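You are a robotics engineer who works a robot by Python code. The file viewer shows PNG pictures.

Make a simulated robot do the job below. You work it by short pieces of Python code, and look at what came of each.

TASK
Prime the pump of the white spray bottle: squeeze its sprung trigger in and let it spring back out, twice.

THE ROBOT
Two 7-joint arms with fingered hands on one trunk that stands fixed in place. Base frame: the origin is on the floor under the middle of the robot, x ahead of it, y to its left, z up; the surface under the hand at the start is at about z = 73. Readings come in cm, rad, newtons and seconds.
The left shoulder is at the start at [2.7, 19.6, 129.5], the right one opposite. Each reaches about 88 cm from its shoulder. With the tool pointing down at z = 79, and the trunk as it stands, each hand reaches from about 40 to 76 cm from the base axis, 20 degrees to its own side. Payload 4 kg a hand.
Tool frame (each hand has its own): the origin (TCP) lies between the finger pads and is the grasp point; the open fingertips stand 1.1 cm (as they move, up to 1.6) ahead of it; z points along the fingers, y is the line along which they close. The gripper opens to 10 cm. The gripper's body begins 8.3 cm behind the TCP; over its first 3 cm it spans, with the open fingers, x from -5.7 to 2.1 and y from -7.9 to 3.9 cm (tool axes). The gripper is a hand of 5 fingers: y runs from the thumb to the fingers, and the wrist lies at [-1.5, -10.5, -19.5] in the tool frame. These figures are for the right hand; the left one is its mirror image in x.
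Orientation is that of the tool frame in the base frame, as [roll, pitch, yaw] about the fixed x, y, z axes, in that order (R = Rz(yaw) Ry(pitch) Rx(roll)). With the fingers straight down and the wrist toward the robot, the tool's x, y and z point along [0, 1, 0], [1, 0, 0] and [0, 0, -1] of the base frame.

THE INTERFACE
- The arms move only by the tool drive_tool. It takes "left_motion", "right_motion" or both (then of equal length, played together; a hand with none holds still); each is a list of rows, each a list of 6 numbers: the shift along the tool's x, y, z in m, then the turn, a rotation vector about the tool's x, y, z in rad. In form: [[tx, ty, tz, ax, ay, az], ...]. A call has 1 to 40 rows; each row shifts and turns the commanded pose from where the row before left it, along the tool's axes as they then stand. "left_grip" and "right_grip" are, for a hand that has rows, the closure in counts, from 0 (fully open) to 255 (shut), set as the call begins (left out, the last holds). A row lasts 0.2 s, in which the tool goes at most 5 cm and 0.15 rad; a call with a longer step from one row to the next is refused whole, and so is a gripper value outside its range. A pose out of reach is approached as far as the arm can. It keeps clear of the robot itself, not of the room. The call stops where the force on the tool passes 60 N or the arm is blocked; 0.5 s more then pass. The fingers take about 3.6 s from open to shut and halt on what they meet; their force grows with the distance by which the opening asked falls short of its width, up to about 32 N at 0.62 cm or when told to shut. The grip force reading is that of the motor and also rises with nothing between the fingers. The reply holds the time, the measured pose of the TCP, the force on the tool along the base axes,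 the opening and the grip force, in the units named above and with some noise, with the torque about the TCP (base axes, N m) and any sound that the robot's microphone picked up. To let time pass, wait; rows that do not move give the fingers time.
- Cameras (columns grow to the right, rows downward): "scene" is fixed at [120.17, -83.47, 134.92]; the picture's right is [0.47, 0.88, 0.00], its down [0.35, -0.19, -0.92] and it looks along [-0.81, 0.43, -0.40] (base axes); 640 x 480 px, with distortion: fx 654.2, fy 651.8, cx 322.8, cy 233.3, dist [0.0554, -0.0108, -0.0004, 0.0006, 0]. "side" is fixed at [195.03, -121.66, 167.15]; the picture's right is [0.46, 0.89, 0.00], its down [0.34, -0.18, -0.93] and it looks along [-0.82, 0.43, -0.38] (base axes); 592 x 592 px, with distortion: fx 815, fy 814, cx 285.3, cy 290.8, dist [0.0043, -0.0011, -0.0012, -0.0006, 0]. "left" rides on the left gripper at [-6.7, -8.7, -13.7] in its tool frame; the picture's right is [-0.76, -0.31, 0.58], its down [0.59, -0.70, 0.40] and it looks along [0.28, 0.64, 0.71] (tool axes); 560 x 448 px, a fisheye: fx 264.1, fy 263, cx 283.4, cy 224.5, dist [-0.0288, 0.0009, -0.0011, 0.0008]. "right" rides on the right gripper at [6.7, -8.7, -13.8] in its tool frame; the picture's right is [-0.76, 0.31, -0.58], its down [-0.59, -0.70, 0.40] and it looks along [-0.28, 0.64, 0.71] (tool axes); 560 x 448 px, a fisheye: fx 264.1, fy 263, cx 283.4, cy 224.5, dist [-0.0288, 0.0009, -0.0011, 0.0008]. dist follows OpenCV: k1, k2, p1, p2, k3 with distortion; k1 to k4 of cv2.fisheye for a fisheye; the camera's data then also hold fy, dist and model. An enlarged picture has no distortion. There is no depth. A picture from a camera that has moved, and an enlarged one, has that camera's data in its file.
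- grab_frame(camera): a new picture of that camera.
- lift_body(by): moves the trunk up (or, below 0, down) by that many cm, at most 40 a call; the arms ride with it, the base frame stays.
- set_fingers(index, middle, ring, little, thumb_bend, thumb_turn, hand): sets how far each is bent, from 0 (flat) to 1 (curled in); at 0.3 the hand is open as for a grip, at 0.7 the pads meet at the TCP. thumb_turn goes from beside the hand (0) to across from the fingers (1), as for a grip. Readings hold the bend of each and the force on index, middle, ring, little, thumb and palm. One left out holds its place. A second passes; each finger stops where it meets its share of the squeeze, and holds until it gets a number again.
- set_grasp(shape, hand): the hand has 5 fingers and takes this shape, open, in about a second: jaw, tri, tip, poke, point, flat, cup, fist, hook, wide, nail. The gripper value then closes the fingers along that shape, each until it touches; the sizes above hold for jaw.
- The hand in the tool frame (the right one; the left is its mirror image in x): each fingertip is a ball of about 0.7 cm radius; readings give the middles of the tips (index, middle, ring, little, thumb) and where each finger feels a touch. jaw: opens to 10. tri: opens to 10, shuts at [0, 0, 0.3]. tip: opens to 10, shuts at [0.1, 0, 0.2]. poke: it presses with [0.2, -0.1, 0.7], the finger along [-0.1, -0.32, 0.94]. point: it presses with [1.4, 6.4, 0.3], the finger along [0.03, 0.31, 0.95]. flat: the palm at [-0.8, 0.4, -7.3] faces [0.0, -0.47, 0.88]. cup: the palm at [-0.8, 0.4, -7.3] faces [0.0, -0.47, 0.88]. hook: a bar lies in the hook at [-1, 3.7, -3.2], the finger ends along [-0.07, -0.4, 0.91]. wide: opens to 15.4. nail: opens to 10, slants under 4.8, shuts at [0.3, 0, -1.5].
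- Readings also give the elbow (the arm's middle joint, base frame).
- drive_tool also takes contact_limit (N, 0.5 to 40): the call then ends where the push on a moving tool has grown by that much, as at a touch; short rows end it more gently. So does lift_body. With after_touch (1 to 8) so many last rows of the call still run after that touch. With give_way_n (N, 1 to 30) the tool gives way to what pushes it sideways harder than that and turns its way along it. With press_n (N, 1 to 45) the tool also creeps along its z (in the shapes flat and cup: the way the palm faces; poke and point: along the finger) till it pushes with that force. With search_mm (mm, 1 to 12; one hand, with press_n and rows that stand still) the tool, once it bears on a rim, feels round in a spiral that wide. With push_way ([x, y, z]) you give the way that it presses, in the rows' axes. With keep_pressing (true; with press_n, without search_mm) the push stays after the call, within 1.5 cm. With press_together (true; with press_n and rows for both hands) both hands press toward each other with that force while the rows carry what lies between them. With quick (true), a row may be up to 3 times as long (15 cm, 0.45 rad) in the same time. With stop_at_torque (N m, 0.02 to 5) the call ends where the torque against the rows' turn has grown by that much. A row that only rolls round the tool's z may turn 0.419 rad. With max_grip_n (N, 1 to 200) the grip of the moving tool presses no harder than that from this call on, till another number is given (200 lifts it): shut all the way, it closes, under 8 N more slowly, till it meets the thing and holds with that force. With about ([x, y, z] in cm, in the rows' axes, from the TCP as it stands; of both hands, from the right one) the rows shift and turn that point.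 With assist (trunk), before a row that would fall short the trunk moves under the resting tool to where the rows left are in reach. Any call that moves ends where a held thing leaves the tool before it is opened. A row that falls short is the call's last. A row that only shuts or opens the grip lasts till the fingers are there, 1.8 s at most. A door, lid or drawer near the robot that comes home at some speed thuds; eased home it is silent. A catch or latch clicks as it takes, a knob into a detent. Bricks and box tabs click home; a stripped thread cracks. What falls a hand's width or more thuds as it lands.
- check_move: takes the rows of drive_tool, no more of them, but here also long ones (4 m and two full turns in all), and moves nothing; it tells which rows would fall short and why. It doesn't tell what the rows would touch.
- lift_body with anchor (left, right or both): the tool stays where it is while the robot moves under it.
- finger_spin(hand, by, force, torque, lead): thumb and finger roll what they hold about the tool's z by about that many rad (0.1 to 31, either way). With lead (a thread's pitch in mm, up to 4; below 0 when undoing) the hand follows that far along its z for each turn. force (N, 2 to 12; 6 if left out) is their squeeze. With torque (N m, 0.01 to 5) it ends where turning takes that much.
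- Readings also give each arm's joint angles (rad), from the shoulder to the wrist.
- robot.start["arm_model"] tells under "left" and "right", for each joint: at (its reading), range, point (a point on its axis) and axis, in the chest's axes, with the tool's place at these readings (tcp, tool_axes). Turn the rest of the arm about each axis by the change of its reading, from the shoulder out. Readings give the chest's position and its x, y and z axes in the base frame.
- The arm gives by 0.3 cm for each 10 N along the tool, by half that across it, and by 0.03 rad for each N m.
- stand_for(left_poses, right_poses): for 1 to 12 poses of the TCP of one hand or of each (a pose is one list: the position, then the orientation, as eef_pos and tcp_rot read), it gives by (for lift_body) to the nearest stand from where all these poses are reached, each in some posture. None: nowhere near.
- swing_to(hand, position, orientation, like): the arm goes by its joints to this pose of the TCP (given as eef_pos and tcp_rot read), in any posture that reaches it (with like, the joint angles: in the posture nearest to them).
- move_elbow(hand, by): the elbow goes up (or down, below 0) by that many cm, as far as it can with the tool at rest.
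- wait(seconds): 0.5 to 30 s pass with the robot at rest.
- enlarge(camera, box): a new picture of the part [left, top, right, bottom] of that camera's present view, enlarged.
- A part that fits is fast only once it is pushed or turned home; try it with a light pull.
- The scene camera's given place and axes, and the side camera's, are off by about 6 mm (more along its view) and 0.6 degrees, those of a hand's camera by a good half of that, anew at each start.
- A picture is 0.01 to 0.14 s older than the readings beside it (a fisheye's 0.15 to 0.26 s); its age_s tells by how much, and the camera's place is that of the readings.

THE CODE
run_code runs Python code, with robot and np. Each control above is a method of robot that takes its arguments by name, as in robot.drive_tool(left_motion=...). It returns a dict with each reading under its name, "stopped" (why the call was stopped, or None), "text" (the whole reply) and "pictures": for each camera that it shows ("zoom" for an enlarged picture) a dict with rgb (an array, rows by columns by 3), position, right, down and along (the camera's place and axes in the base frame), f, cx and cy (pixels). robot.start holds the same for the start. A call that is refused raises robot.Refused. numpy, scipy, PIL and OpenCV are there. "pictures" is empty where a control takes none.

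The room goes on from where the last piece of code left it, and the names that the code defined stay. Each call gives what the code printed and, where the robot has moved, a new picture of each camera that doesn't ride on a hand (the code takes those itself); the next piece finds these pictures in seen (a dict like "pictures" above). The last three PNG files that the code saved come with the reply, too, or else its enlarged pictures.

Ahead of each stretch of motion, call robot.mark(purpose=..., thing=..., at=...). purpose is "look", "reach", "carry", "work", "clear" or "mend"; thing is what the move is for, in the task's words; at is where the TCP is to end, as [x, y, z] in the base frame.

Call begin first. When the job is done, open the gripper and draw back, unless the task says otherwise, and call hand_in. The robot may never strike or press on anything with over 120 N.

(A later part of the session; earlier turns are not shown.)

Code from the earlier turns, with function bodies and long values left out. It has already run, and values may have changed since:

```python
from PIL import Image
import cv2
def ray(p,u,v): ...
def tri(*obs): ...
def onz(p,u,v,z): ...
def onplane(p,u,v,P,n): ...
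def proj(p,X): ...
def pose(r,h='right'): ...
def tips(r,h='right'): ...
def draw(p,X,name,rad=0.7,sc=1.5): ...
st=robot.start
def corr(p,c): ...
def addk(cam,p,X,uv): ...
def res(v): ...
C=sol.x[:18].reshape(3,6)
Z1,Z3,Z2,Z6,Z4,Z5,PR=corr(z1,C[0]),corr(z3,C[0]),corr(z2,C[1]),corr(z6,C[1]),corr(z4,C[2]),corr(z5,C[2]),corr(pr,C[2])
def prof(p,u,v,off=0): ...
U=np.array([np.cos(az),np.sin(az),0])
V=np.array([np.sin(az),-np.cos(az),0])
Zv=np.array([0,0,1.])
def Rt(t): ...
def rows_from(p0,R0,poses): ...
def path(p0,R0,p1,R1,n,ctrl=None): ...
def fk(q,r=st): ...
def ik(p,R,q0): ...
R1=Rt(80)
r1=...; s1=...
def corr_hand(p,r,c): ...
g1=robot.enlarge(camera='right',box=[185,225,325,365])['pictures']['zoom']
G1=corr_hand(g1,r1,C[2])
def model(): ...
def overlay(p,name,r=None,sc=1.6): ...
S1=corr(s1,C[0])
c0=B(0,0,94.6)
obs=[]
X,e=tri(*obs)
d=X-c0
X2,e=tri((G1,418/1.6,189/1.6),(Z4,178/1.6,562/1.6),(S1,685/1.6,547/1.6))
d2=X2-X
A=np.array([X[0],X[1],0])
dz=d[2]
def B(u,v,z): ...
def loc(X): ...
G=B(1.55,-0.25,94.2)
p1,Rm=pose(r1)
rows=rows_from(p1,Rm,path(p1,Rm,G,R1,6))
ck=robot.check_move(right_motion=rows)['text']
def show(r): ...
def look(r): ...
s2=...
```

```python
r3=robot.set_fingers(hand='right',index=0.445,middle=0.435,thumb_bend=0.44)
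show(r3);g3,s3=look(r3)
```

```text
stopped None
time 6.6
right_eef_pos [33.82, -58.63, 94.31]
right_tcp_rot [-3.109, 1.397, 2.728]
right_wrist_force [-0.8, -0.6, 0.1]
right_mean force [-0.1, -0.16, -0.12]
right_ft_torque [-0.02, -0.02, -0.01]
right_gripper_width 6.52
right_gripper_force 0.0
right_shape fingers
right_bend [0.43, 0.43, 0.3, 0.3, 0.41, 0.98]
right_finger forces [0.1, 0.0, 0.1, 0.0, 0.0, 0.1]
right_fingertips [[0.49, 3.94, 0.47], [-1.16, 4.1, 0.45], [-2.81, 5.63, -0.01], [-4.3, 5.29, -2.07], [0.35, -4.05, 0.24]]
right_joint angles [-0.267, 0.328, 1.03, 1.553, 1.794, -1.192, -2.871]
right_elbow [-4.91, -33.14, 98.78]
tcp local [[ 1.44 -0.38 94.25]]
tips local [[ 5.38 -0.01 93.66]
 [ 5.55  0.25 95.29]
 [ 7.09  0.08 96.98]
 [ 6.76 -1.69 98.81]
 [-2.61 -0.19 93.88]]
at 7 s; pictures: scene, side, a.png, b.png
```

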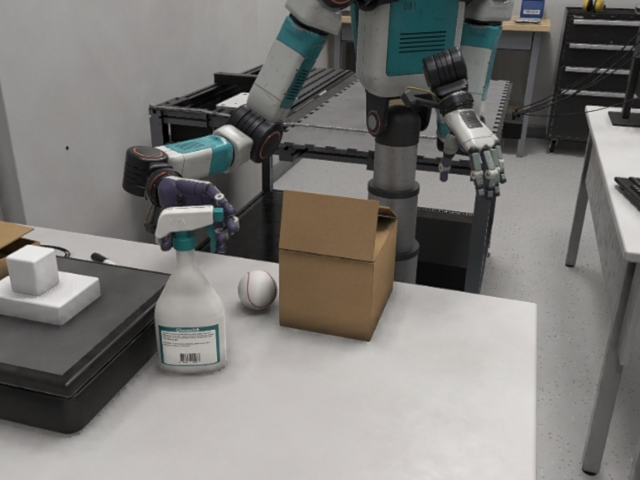

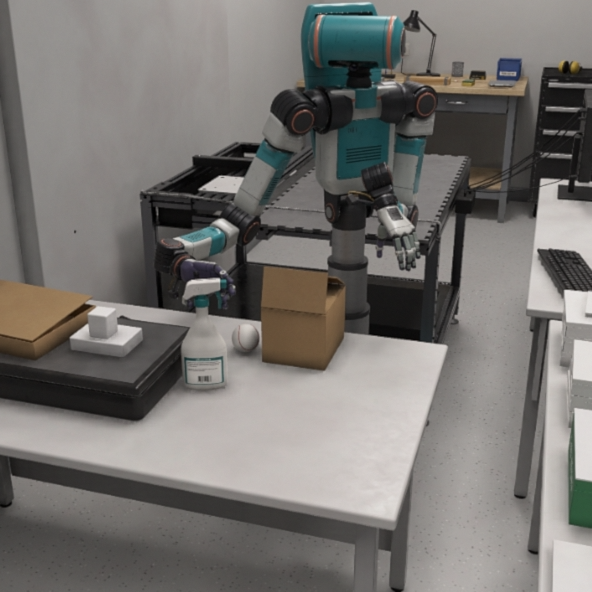

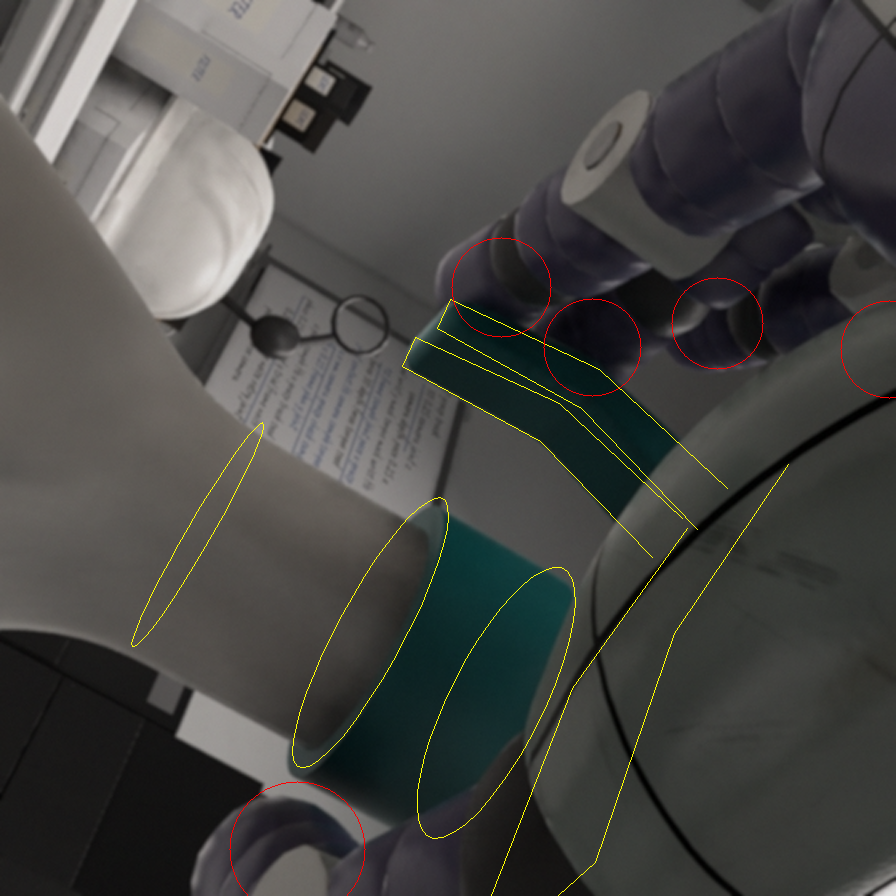

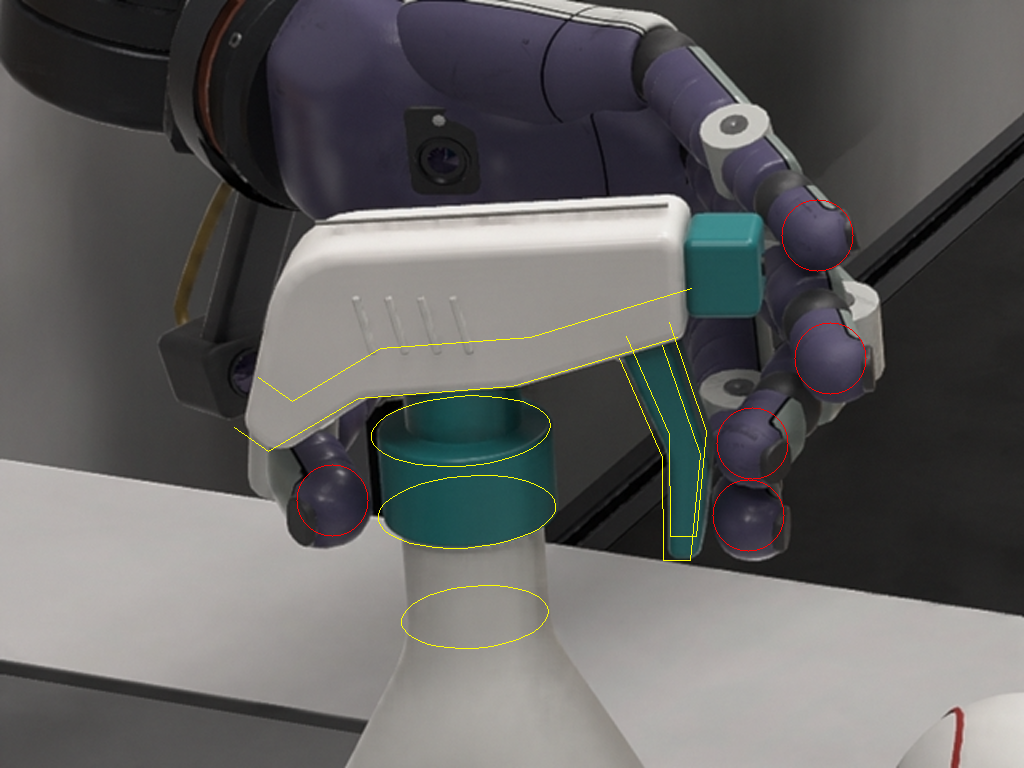

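```python
robot.mark(purpose='work',thing='trigger of the white spray bottle',at=[float(a) for a in pose(r3)[0]])
r4=robot.set_fingers(hand='right',index=0.68,middle=0.60,thumb_bend=0.47)
show(r4);print([l for l in r4['text'].split('\n') if not l.startswith(('left_','right_'))]);g4,s4=look(r4)
```

```text
stopped None
time 7.7
right_eef_pos [33.83, -58.6, 94.31]
right_tcp_rot [-3.099, 1.397, 2.738]
right_wrist_force [0.3, 1.3, 1.1]
right_mean force [0.57, 1.11, 0.73]
right_ft_torque [-0.05, -0.03, 0.03]
right_gripper_width 5.03
right_gripper_force 6.5
right_shape fingers
right_bend [0.55, 0.53, 0.3, 0.3, 0.43, 0.98]
right_finger forces [2.8, 4.5, 0.0, 0.0, 6.4, 0.0]
right_fingertips [[0.93, 2.36, 0.45], [-1.18, 2.73, 0.57], [-2.81, 5.63, -0.01], [-4.3, 5.29, -2.07], [0.33, -4.18, 0.3]]
right_touch [[0.68, 1.85, 0.04], [-1.14, 2.17, 0.57], None, None, [0.3, -3.59, 0.31]]
right_joint angles [-0.267, 0.326, 1.03, 1.555, 1.794, -1.192, -2.871]
right_elbow [-4.91, -33.14, 98.78]
tcp local [[ 1.48 -0.39 94.25]]
tips local [[ 3.83 -0.11 93.23]
 [ 4.22  0.37 95.29]
 [ 7.13  0.07 96.97]
 [ 6.8  -1.7  98.8 ]
 [-2.71 -0.13 93.9 ]]
['time: 7.7', 'trunk travel left (down, up): [-49.2, 25.5]', 'chest position: [0.63, 0.05, 129.52]', 'chest axes: [[0.9997, 0.0002, -0.0231], [-0.0002, 1.0, 0.0], [0.0231, 0.0, 0.9997]]']
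at 8 s; pictures: scene, side, a.png, b.png
```

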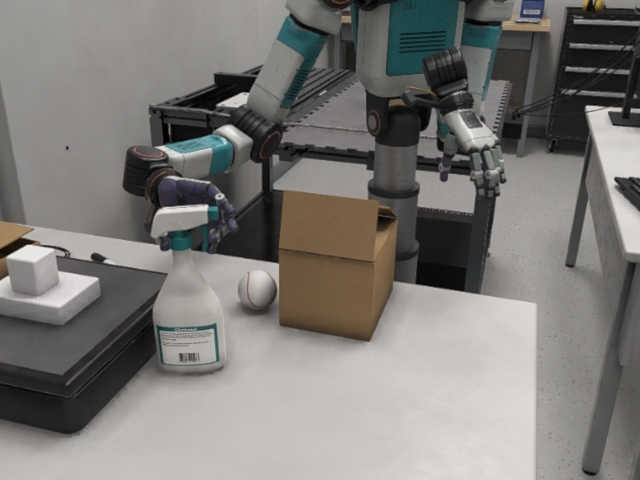

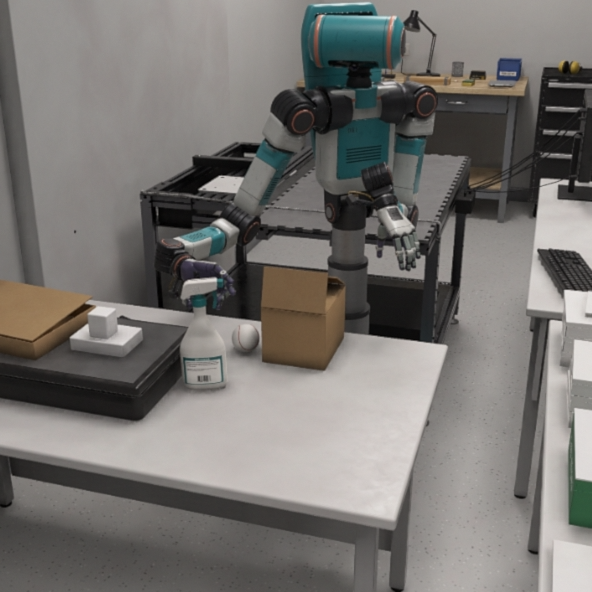

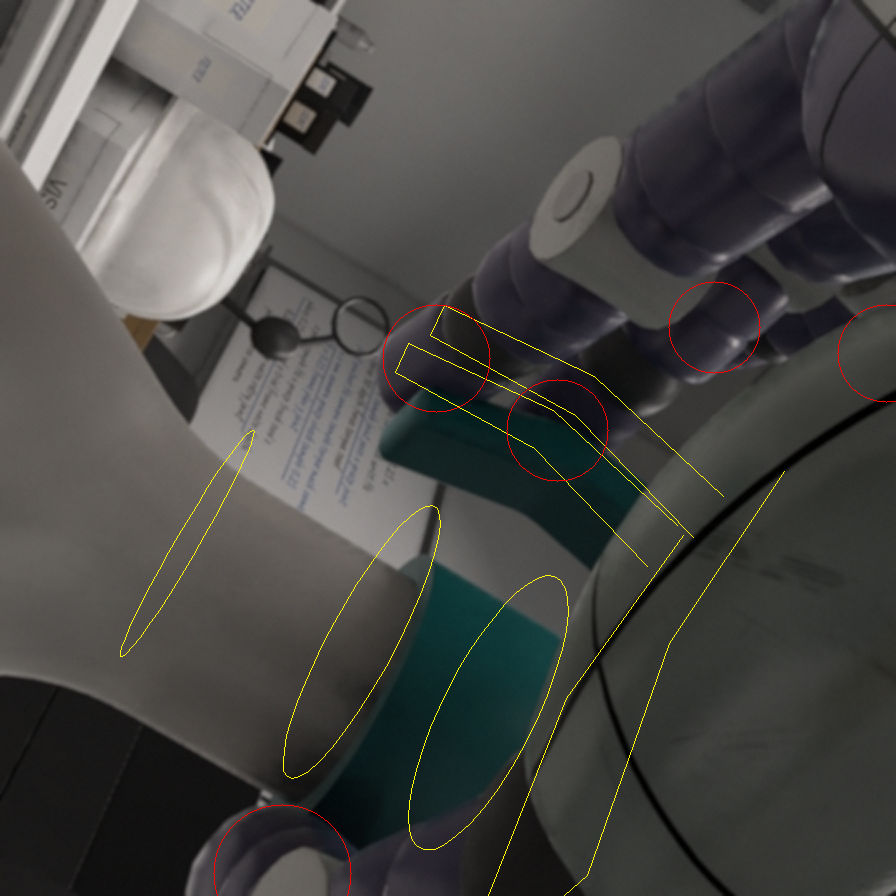

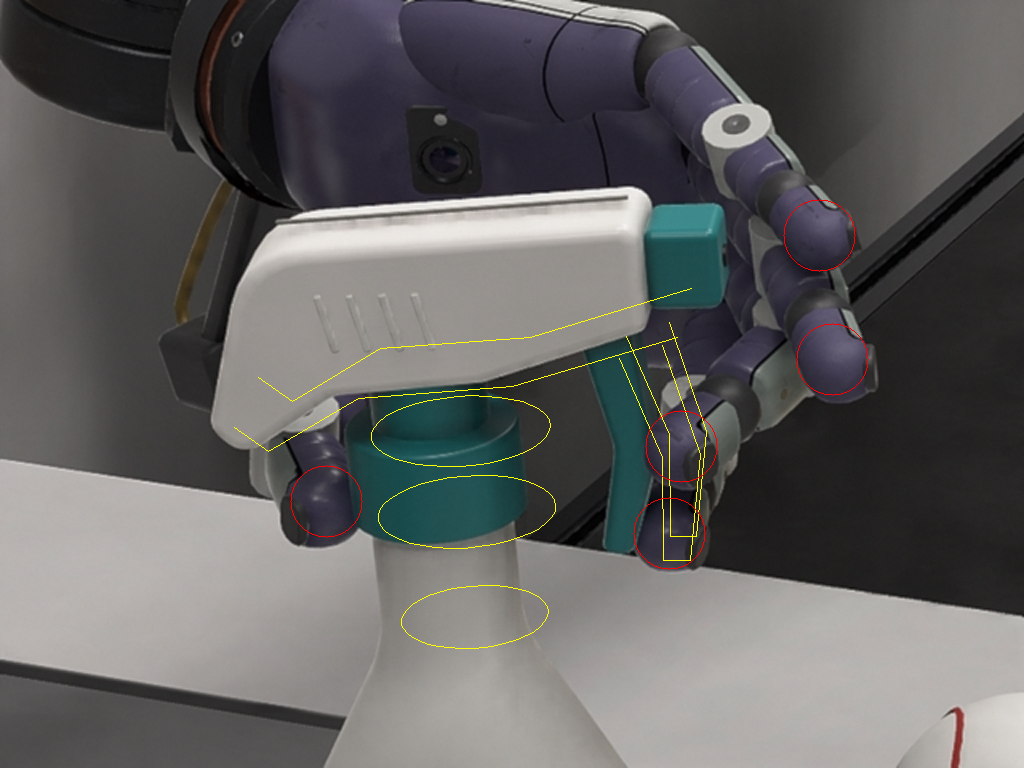

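```python
r5=robot.wait(seconds=0.5)
show(r5);g5,s5=look(r5)
```

```text
stopped None
time 8.3
right_eef_pos [33.83, -58.61, 94.32]
right_tcp_rot [-3.099, 1.397, 2.737]
right_wrist_force [1.0, 1.1, 1.5]
right_mean force [0.24, 0.8, 0.71]
right_ft_torque [-0.08, 0.01, 0.0]
right_gripper_width 5.1
right_gripper_force 7.1
right_shape fingers
right_bend [0.54, 0.53, 0.3, 0.3, 0.43, 0.98]
right_finger forces [2.6, 4.5, 0.1, 0.0, 6.3, 0.1]
right_fingertips [[0.86, 2.39, 0.44], [-1.18, 2.73, 0.57], [-2.81, 5.63, -0.01], [-4.3, 5.29, -2.07], [0.33, -4.18, 0.3]]
right_touch [[0.66, 1.78, 0.04], [-1.14, 2.23, 0.59], None, None, [0.29, -3.61, 0.29]]
right_joint angles [-0.267, 0.326, 1.03, 1.557, 1.792, -1.19, -2.871]
right_elbow [-4.71, -33.27, 98.31]
tcp local [[ 1.47 -0.38 94.26]]
tips local [[ 3.85 -0.1  93.31]
 [ 4.21  0.38 95.3 ]
 [ 7.12  0.08 96.98]
 [ 6.79 -1.69 98.81]
 [-2.72 -0.13 93.91]]
at 8 s; pictures: scene, side, a.png, b.png
```

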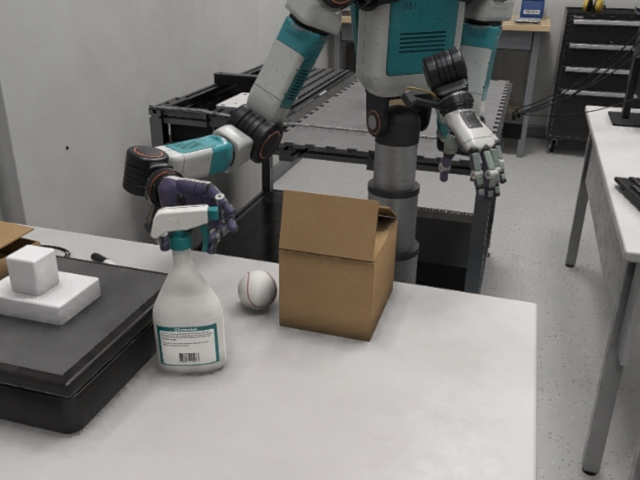

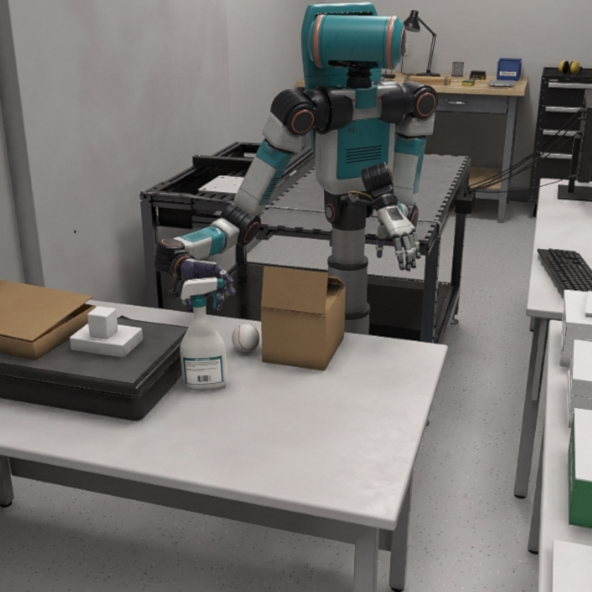

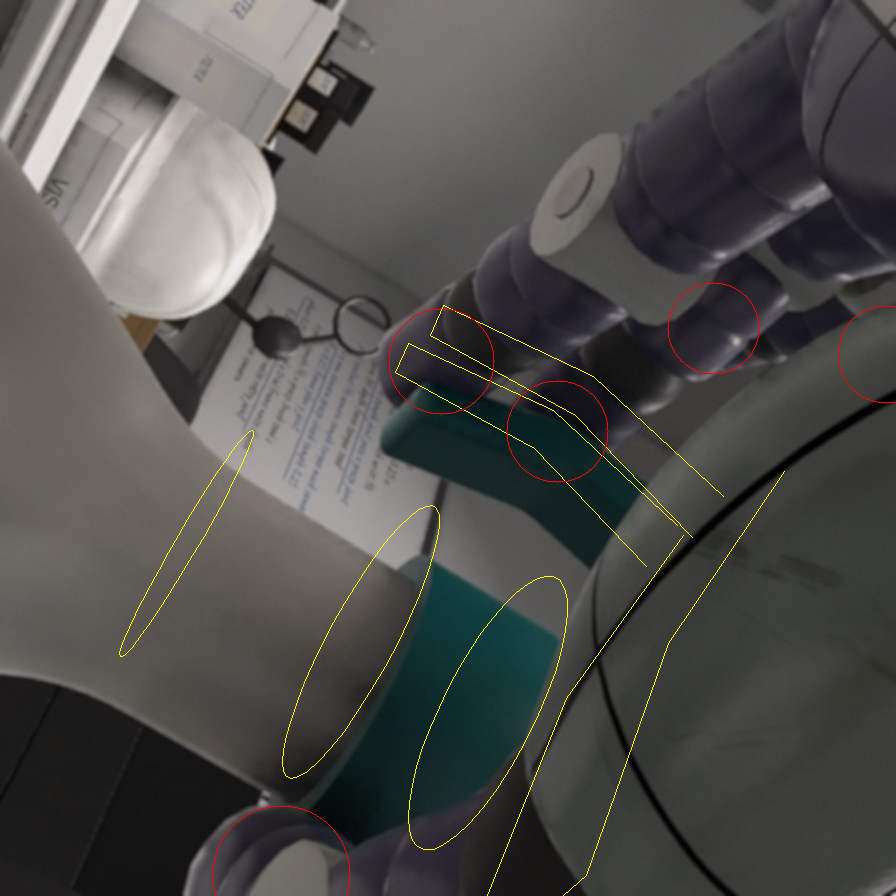

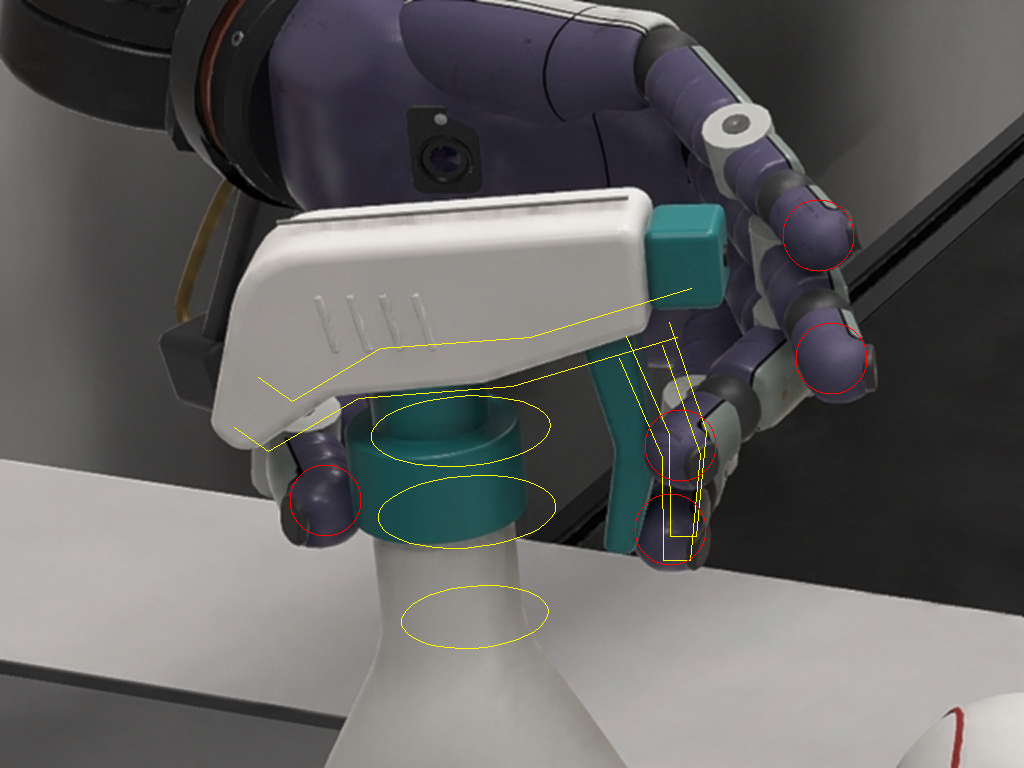

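```python
r6=robot.set_fingers(hand='right',index=0.74,middle=0.74,thumb_bend=0.555)
show(r6);print([l for l in r6['text'].split('\n') if not l.startswith(('left_','right_'))]);g6,s6=look(r6)
```

```text
stopped None
time 10.0
right_eef_pos [33.82, -58.59, 94.28]
right_tcp_rot [-3.078, 1.392, 2.757]
right_wrist_force [0.8, -1.1, -1.2]
right_mean force [0.05, 0.46, -0.16]
right_ft_torque [-0.15, 0.07, 0.0]
right_gripper_width 4.44
right_gripper_force 10.3
right_shape fingers
right_bend [0.59, 0.55, 0.3, 0.3, 0.44, 0.98]
right_finger forces [5.2, 5.7, 0.0, 0.0, 10.0, 0.0]
right_fingertips [[0.7, 1.72, 0.39], [-1.18, 2.42, 0.71], [-2.81, 5.63, -0.01], [-4.3, 5.29, -2.07], [0.19, -4.09, 0.36]]
right_touch [[0.48, 1.39, 0.18], [-1.13, 1.82, 0.7], None, None, [0.19, -3.61, 0.44]]
right_joint angles [-0.269, 0.325, 1.028, 1.562, 1.787, -1.187, -2.869]
right_elbow [-4.71, -33.27, 98.31]
tcp local [[ 1.48 -0.4  94.22]]
tips local [[ 3.19 -0.14 93.44]
 [ 3.91  0.51 95.22]
 [ 7.14  0.08 96.92]
 [ 6.82 -1.68 98.75]
 [-2.61 -0.07 94.01]]
['time: 10.0', 'trunk travel left (down, up): [-49.2, 25.5]', 'chest position: [0.64, -0.01, 129.52]', 'chest axes: [[0.9997, 0.0002, -0.0233], [-0.0002, 1.0, 0.0005], [0.0233, -0.0005, 0.9997]]', 'heard: click']
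at 10 s; pictures: scene, side, a.png, b.png
```

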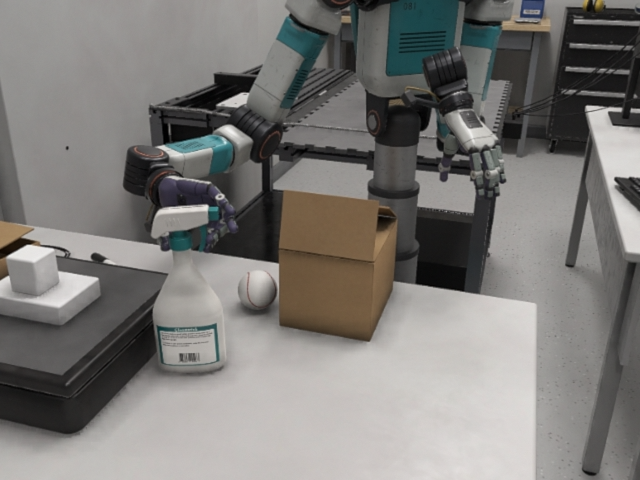

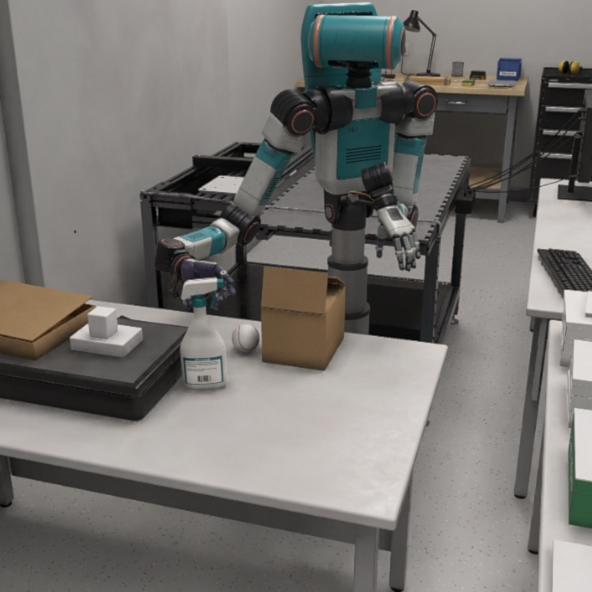

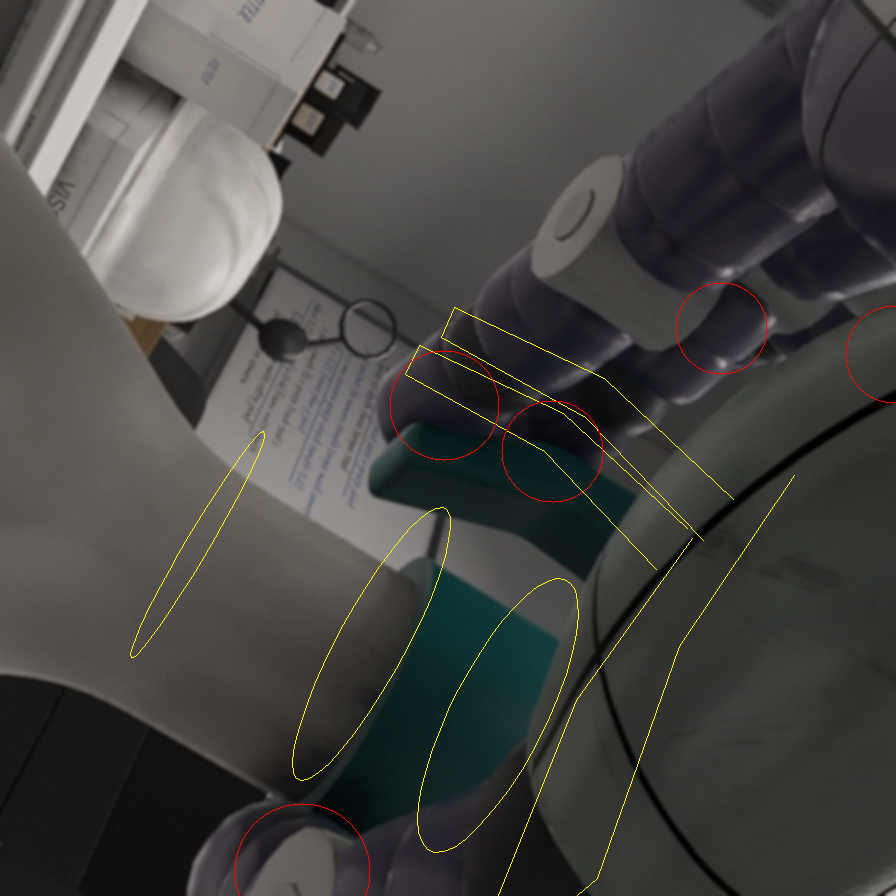

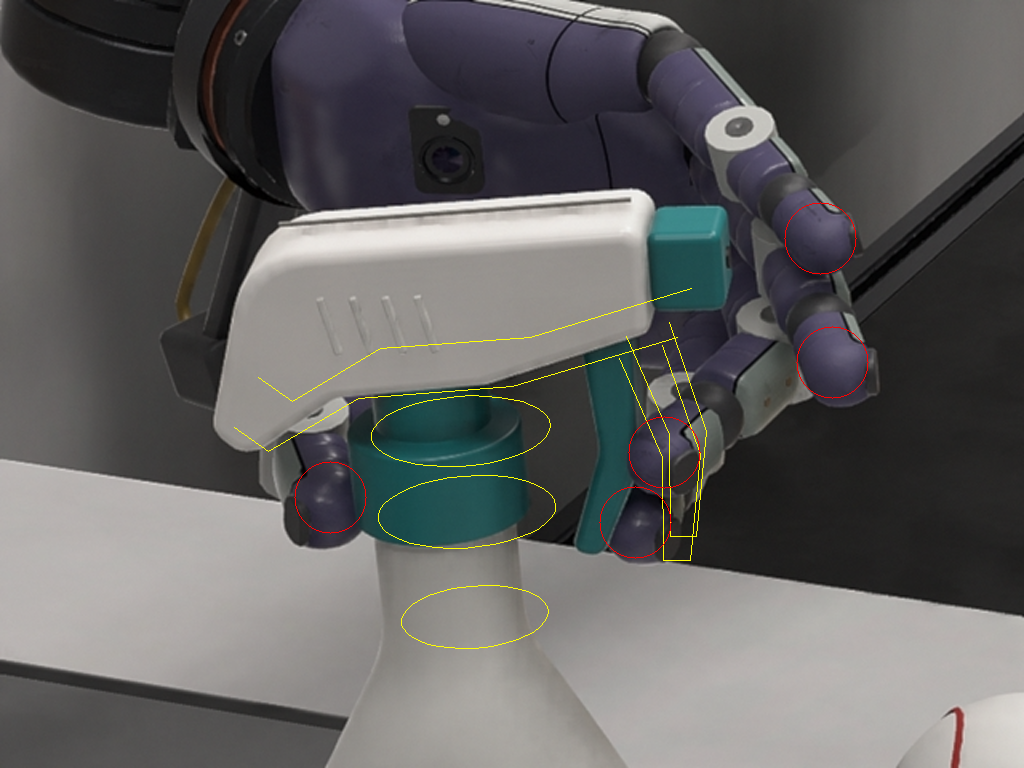

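```python
r7=robot.set_fingers(hand='right',index=0.88,middle=0.85,thumb_bend=0.64)
show(r7);print([l for l in r7['text'].split('\n') if not l.startswith(('left_','right_'))]);g7,s7=look(r7)
```

```text
stopped None
time 10.9
right_eef_pos [33.87, -58.65, 94.32]
right_tcp_rot [-3.087, 1.394, 2.748]
right_wrist_force [-0.4, -0.9, -1.2]
right_mean force [-0.17, -0.73, -0.71]
right_ft_torque [-0.13, 0.07, -0.01]
right_gripper_width 4.11
right_gripper_force 11.3
right_shape fingers
right_bend [0.65, 0.58, 0.3, 0.3, 0.44, 0.98]
right_finger forces [6.2, 5.5, 0.0, 0.1, 10.7, 0.0]
right_fingertips [[0.68, 1.28, 0.32], [-1.14, 2.06, 0.67], [-2.81, 5.63, -0.01], [-4.3, 5.29, -2.07], [0.29, -4.23, 0.4]]
right_touch [[0.36, 0.9, 0.34], [-1.11, 1.45, 0.69], None, None, [0.16, -3.78, 0.42]]
right_joint angles [-0.269, 0.326, 1.028, 1.56, 1.789, -1.189, -2.869]
right_elbow [-4.71, -33.27, 98.31]
tcp local [[ 1.45 -0.33 94.26]]
tips local [[ 2.72 -0.13 93.52]
 [ 3.52  0.53 95.24]
 [ 7.11  0.15 96.97]
 [ 6.78 -1.62 98.8 ]
 [-2.78  0.02 93.94]]
['time: 10.9', 'trunk travel left (down, up): [-49.2, 25.5]', 'chest position: [0.65, -0.02, 129.52]', 'chest axes: [[0.9997, 0.0002, -0.0233], [-0.0002, 1.0, 0.0006], [0.0233, -0.0006, 0.9997]]']
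at 11 s; pictures: scene, side, a.png, b.png
```

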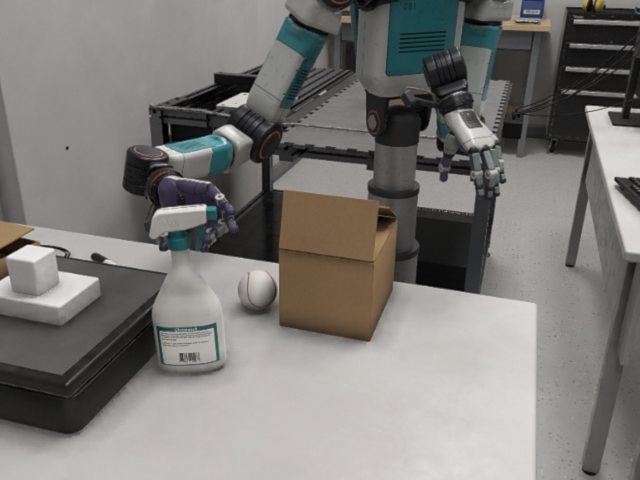

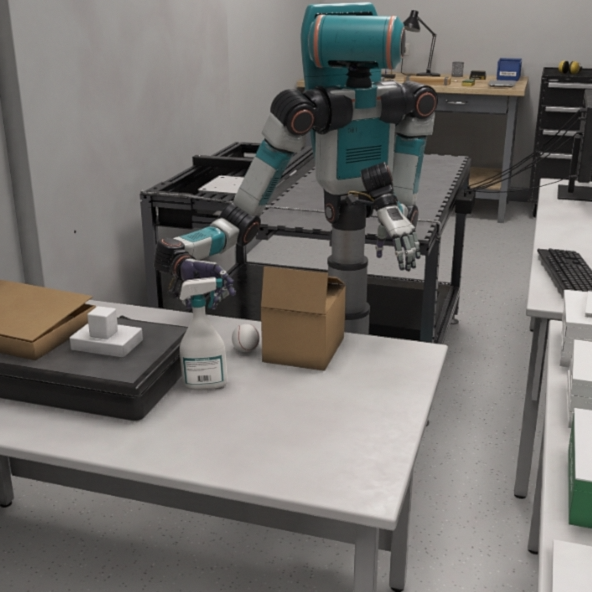

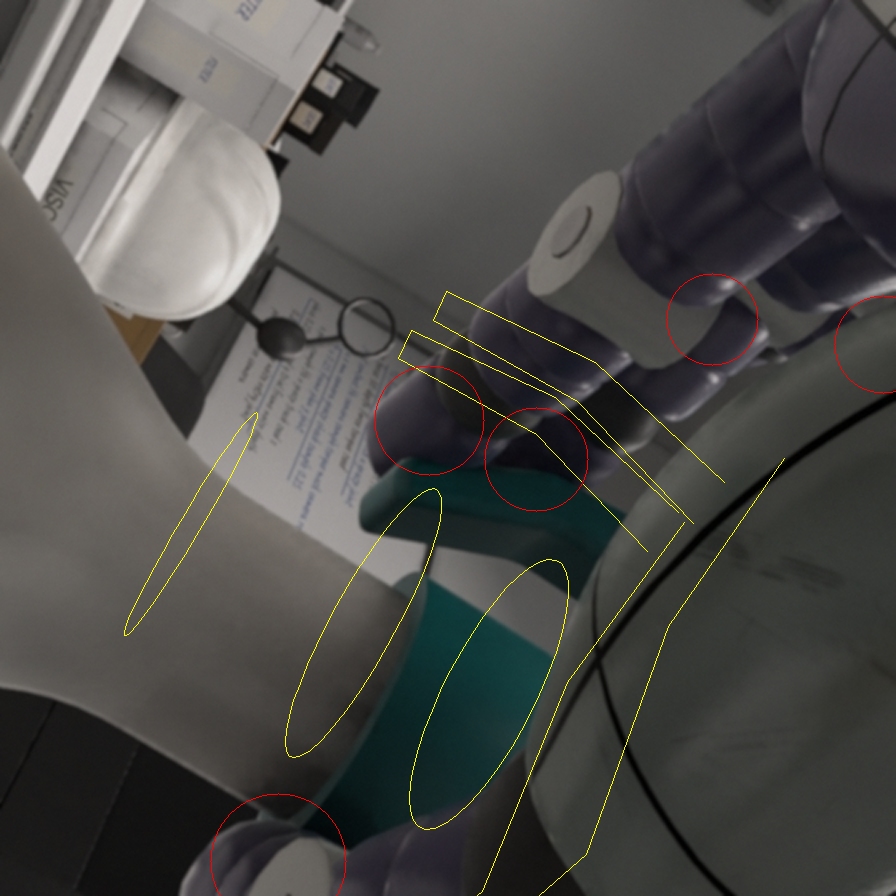

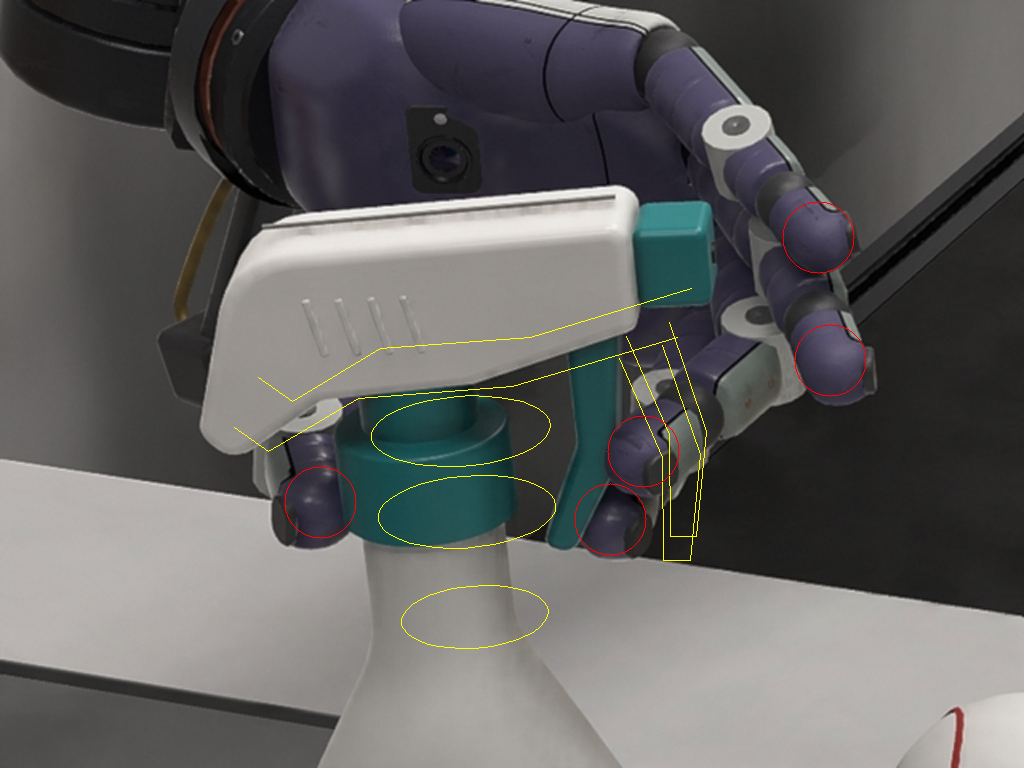

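```python
def teal(im):
    im=im.astype(float);return (im[...,1]-im[...,0]>22)&(im[...,2]-im[...,0]>18)
def trig_angle(s):
    m=teal(s['rgb']).astype(np.uint8)
    n,lab,stt,cen=cv2.connectedComponentsWithStats(m)
    ids=sorted([i for i in range(1,n) if stt[i,4]>800],key=lambda i:-stt[i,4])
    col=ids[0];rest=ids[1:3];tg=max(rest,key=lambda i:cen[i][1]);nz=min(rest,key=lambda i:cen[i][1])
    y0,h=stt[tg,1],stt[tg,3]
    ys=np.arange(int(y0+.66*h),int(y0+.92*h));e=np.array([loc(onplane(s,np.where(lab[y]==tg)[0].min(),y,A+.55*V,V))[0] for y in ys])
    a=np.degrees(np.arctan(np.polyfit(e[:,2],e[:,0],1)[0]))
    c,z_=[loc(onplane(s,*cen[i],A,V))[0] for i in(col,nz)]
    yt=int(y0+.95*h);t=loc(onplane(s,np.where(lab[yt]==tg)[0].mean(),yt,A,V))[0]
    tilt=np.degrees(np.arctan2(z_[2]-c[2],z_[0]-c[0]))
    return np.array([a,tilt,a+tilt,t[0]-c[0],c[0],c[2]])
b0=trig_angle(s2);print(b0)
for s in(s3,s4,s5,s6,s7):print(trig_angle(s)-b0)
e=robot.enlarge(camera='side',box=[165,265,245,335])['pictures']['zoom'];Image.fromarray(e['rgb']).save('a.png')
e=robot.enlarge(camera='scene',box=[80,180,340,390])['pictures']['zoom'];Image.fromarray(e['rgb']).save('b.png')
```

```text
[ 2.9  40.33 43.23  4.06  0.07 94.55]
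[ 0.   -0.02 -0.02  0.01 -0.01 -0.01]
[ 6.19  1.5   7.69 -0.64 -0.6   0.05]
[ 6.21  1.5   7.71 -0.64 -0.59  0.04]
[13.07  1.39 14.45 -1.23 -0.56  0.01]
[15.72  2.19 17.92 -1.52 -0.79 -0.01]
at 11 s; pictures: a.png, b.png
```

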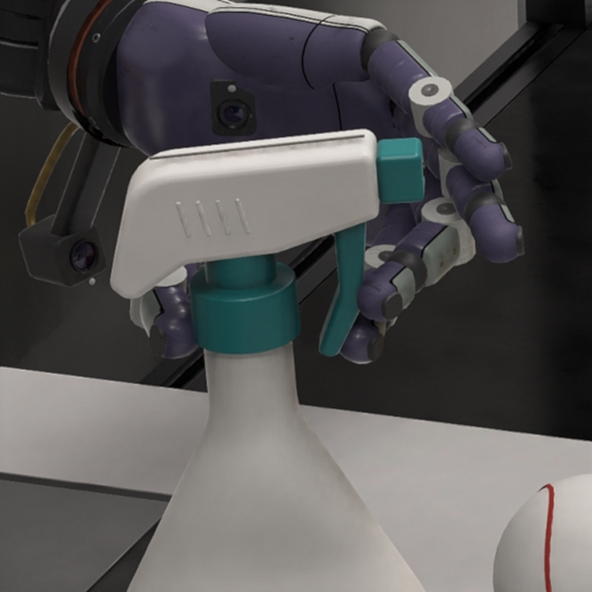

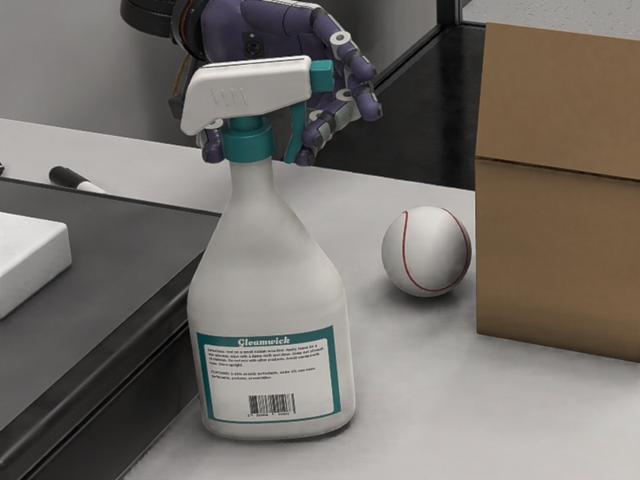

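```python
def extra(r):print([l for l in r['text'].split('\n') if not l.startswith(('left_','right_','chest','trunk'))])
r8=robot.set_fingers(hand='right',index=0.95,middle=0.88,thumb_bend=0.72)
show(r8);extra(r8);g8,s8=look(r8);print(trig_angle(s8)-b0)
```

```text
stopped None
time 11.8
right_eef_pos [34.03, -58.64, 94.27]
right_tcp_rot [-3.088, 1.392, 2.747]
right_wrist_force [0.0, -0.3, 0.7]
right_mean force [-0.31, -0.2, -0.17]
right_ft_torque [-0.09, 0.06, 0.0]
right_gripper_width 4.11
right_gripper_force 11.4
right_shape fingers
right_bend [0.67, 0.58, 0.3, 0.3, 0.44, 0.98]
right_finger forces [4.3, 7.3, 0.0, 0.0, 11.2, 0.0]
right_fingertips [[0.73, 1.17, 0.23], [-1.12, 1.87, 0.62], [-2.81, 5.63, -0.01], [-4.3, 5.29, -2.07], [0.25, -4.4, 0.47]]
right_touch [[0.49, 0.87, 0.29], [-1.22, 1.36, 0.68], None, None, [0.13, -3.9, 0.4]]
right_joint angles [-0.269, 0.328, 1.028, 1.56, 1.789, -1.189, -2.868]
right_elbow [-4.71, -33.27, 98.31]
tcp local [[ 1.53 -0.19 94.21]]
tips local [[ 2.69 -0.09 93.44]
 [ 3.41  0.62 95.18]
 [ 7.18  0.29 96.92]
 [ 6.86 -1.47 98.75]
 [-2.88  0.24 93.92]]
['time: 11.8']
[15.72  2.24 17.97 -1.51 -0.88 -0.02]
at 12 s; pictures: scene, side, a.png, b.png
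```

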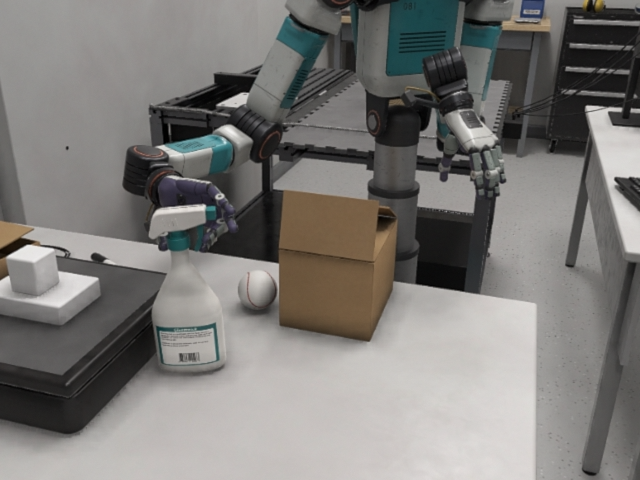

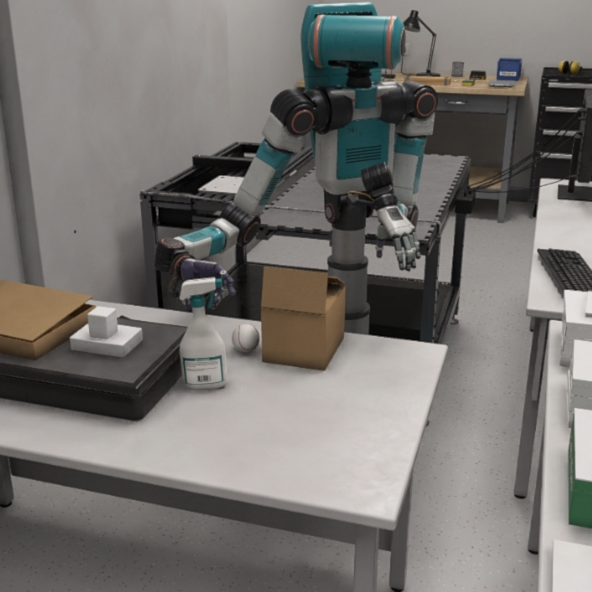

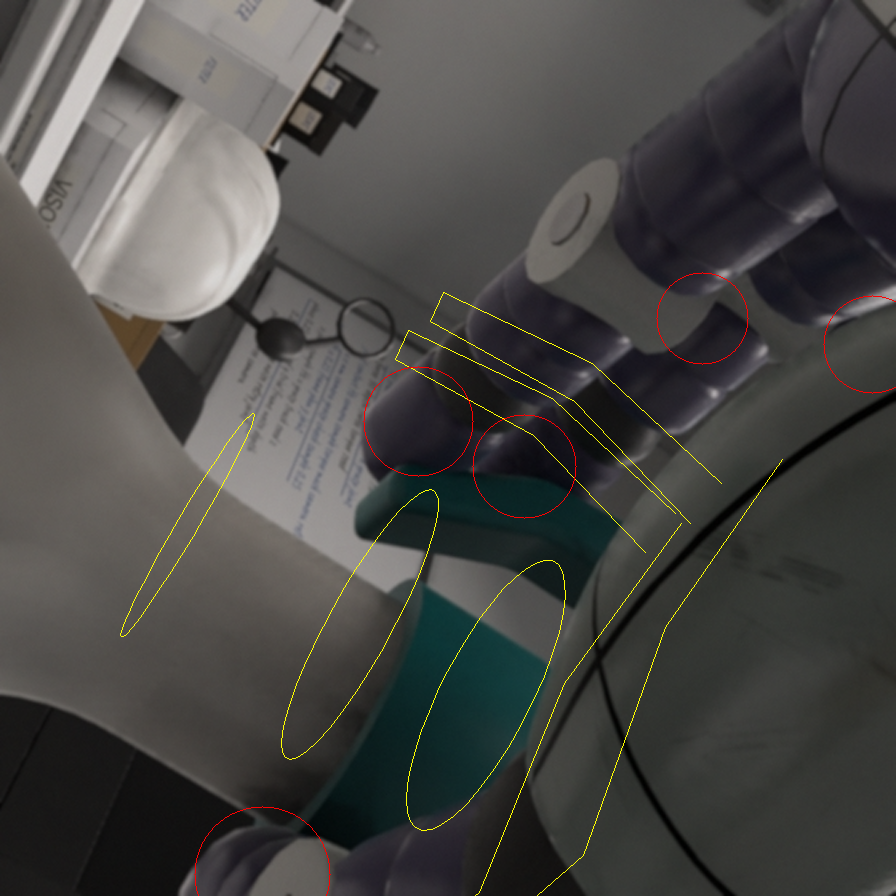

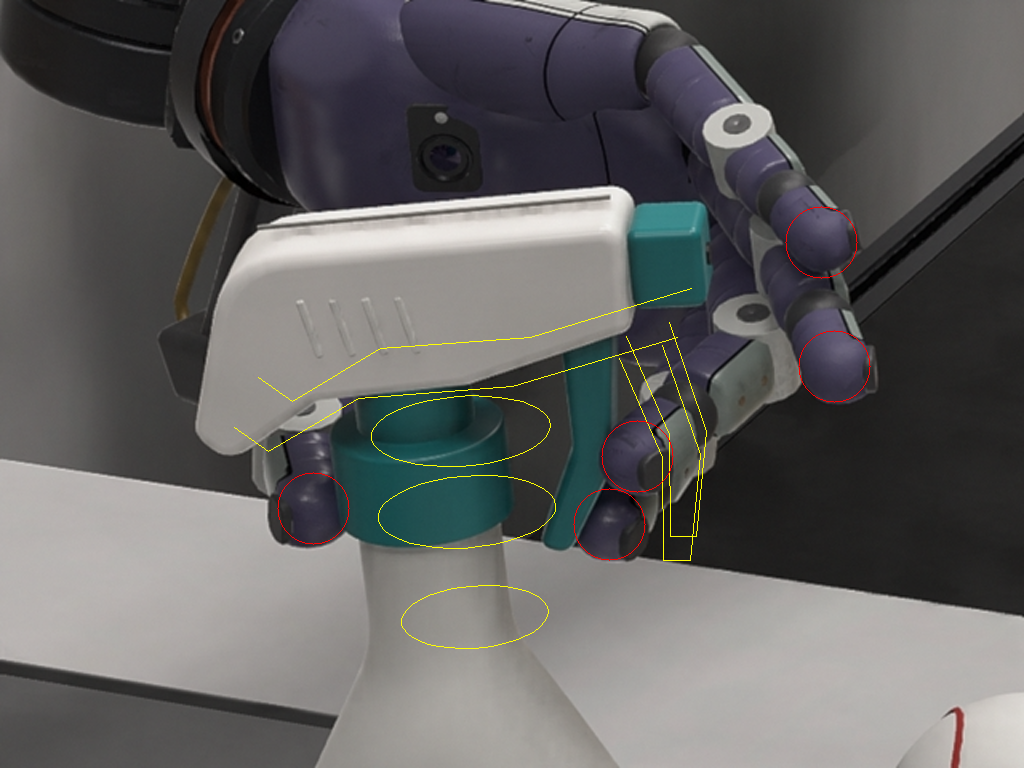

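```python
r9=robot.set_fingers(hand='right',index=0.43,middle=0.42,thumb_bend=0.46)
show(r9);extra(r9);g9,s9=look(r9);print(trig_angle(s9)-b0)
```

```text
stopped None
time 13.1
right_eef_pos [33.97, -58.55, 94.53]
right_tcp_rot [-3.118, 1.398, 2.718]
right_wrist_force [1.7, 2.8, 0.9]
right_mean force [0.19, 0.22, -0.15]
right_ft_torque [0.07, -0.07, 0.01]
right_gripper_width 6.82
right_gripper_force 2.0
right_shape fingers
right_bend [0.42, 0.4, 0.3, 0.3, 0.4, 1.0]
right_finger forces [1.7, 1.5, 0.1, 0.1, 0.9, 0.0]
right_fingertips [[0.94, 4.35, 0.3], [-1.21, 4.28, 0.76], [-2.81, 5.63, -0.01], [-4.3, 5.29, -2.07], [-0.22, -3.98, 0.32]]
right_touch [[0.81, 3.73, 0.01], [-1.07, 3.74, 0.55], None, None, [-0.89, -4.32, -1.99]]
right_joint angles [-0.267, 0.326, 1.028, 1.562, 1.792, -1.189, -2.864]
right_elbow [-4.71, -33.27, 98.31]
tcp local [[ 1.58 -0.28 94.47]]
tips local [[ 5.93 -0.15 93.47]
 [ 5.87  0.67 95.51]
 [ 7.22  0.18 97.21]
 [ 6.89 -1.59 99.04]
 [-2.4   0.08 94.64]]
['time: 13.1']
[-0.35 -0.72 -1.08 -0.14  0.64  0.18]
at 13 s; pictures: scene, side, a.png, b.png
```

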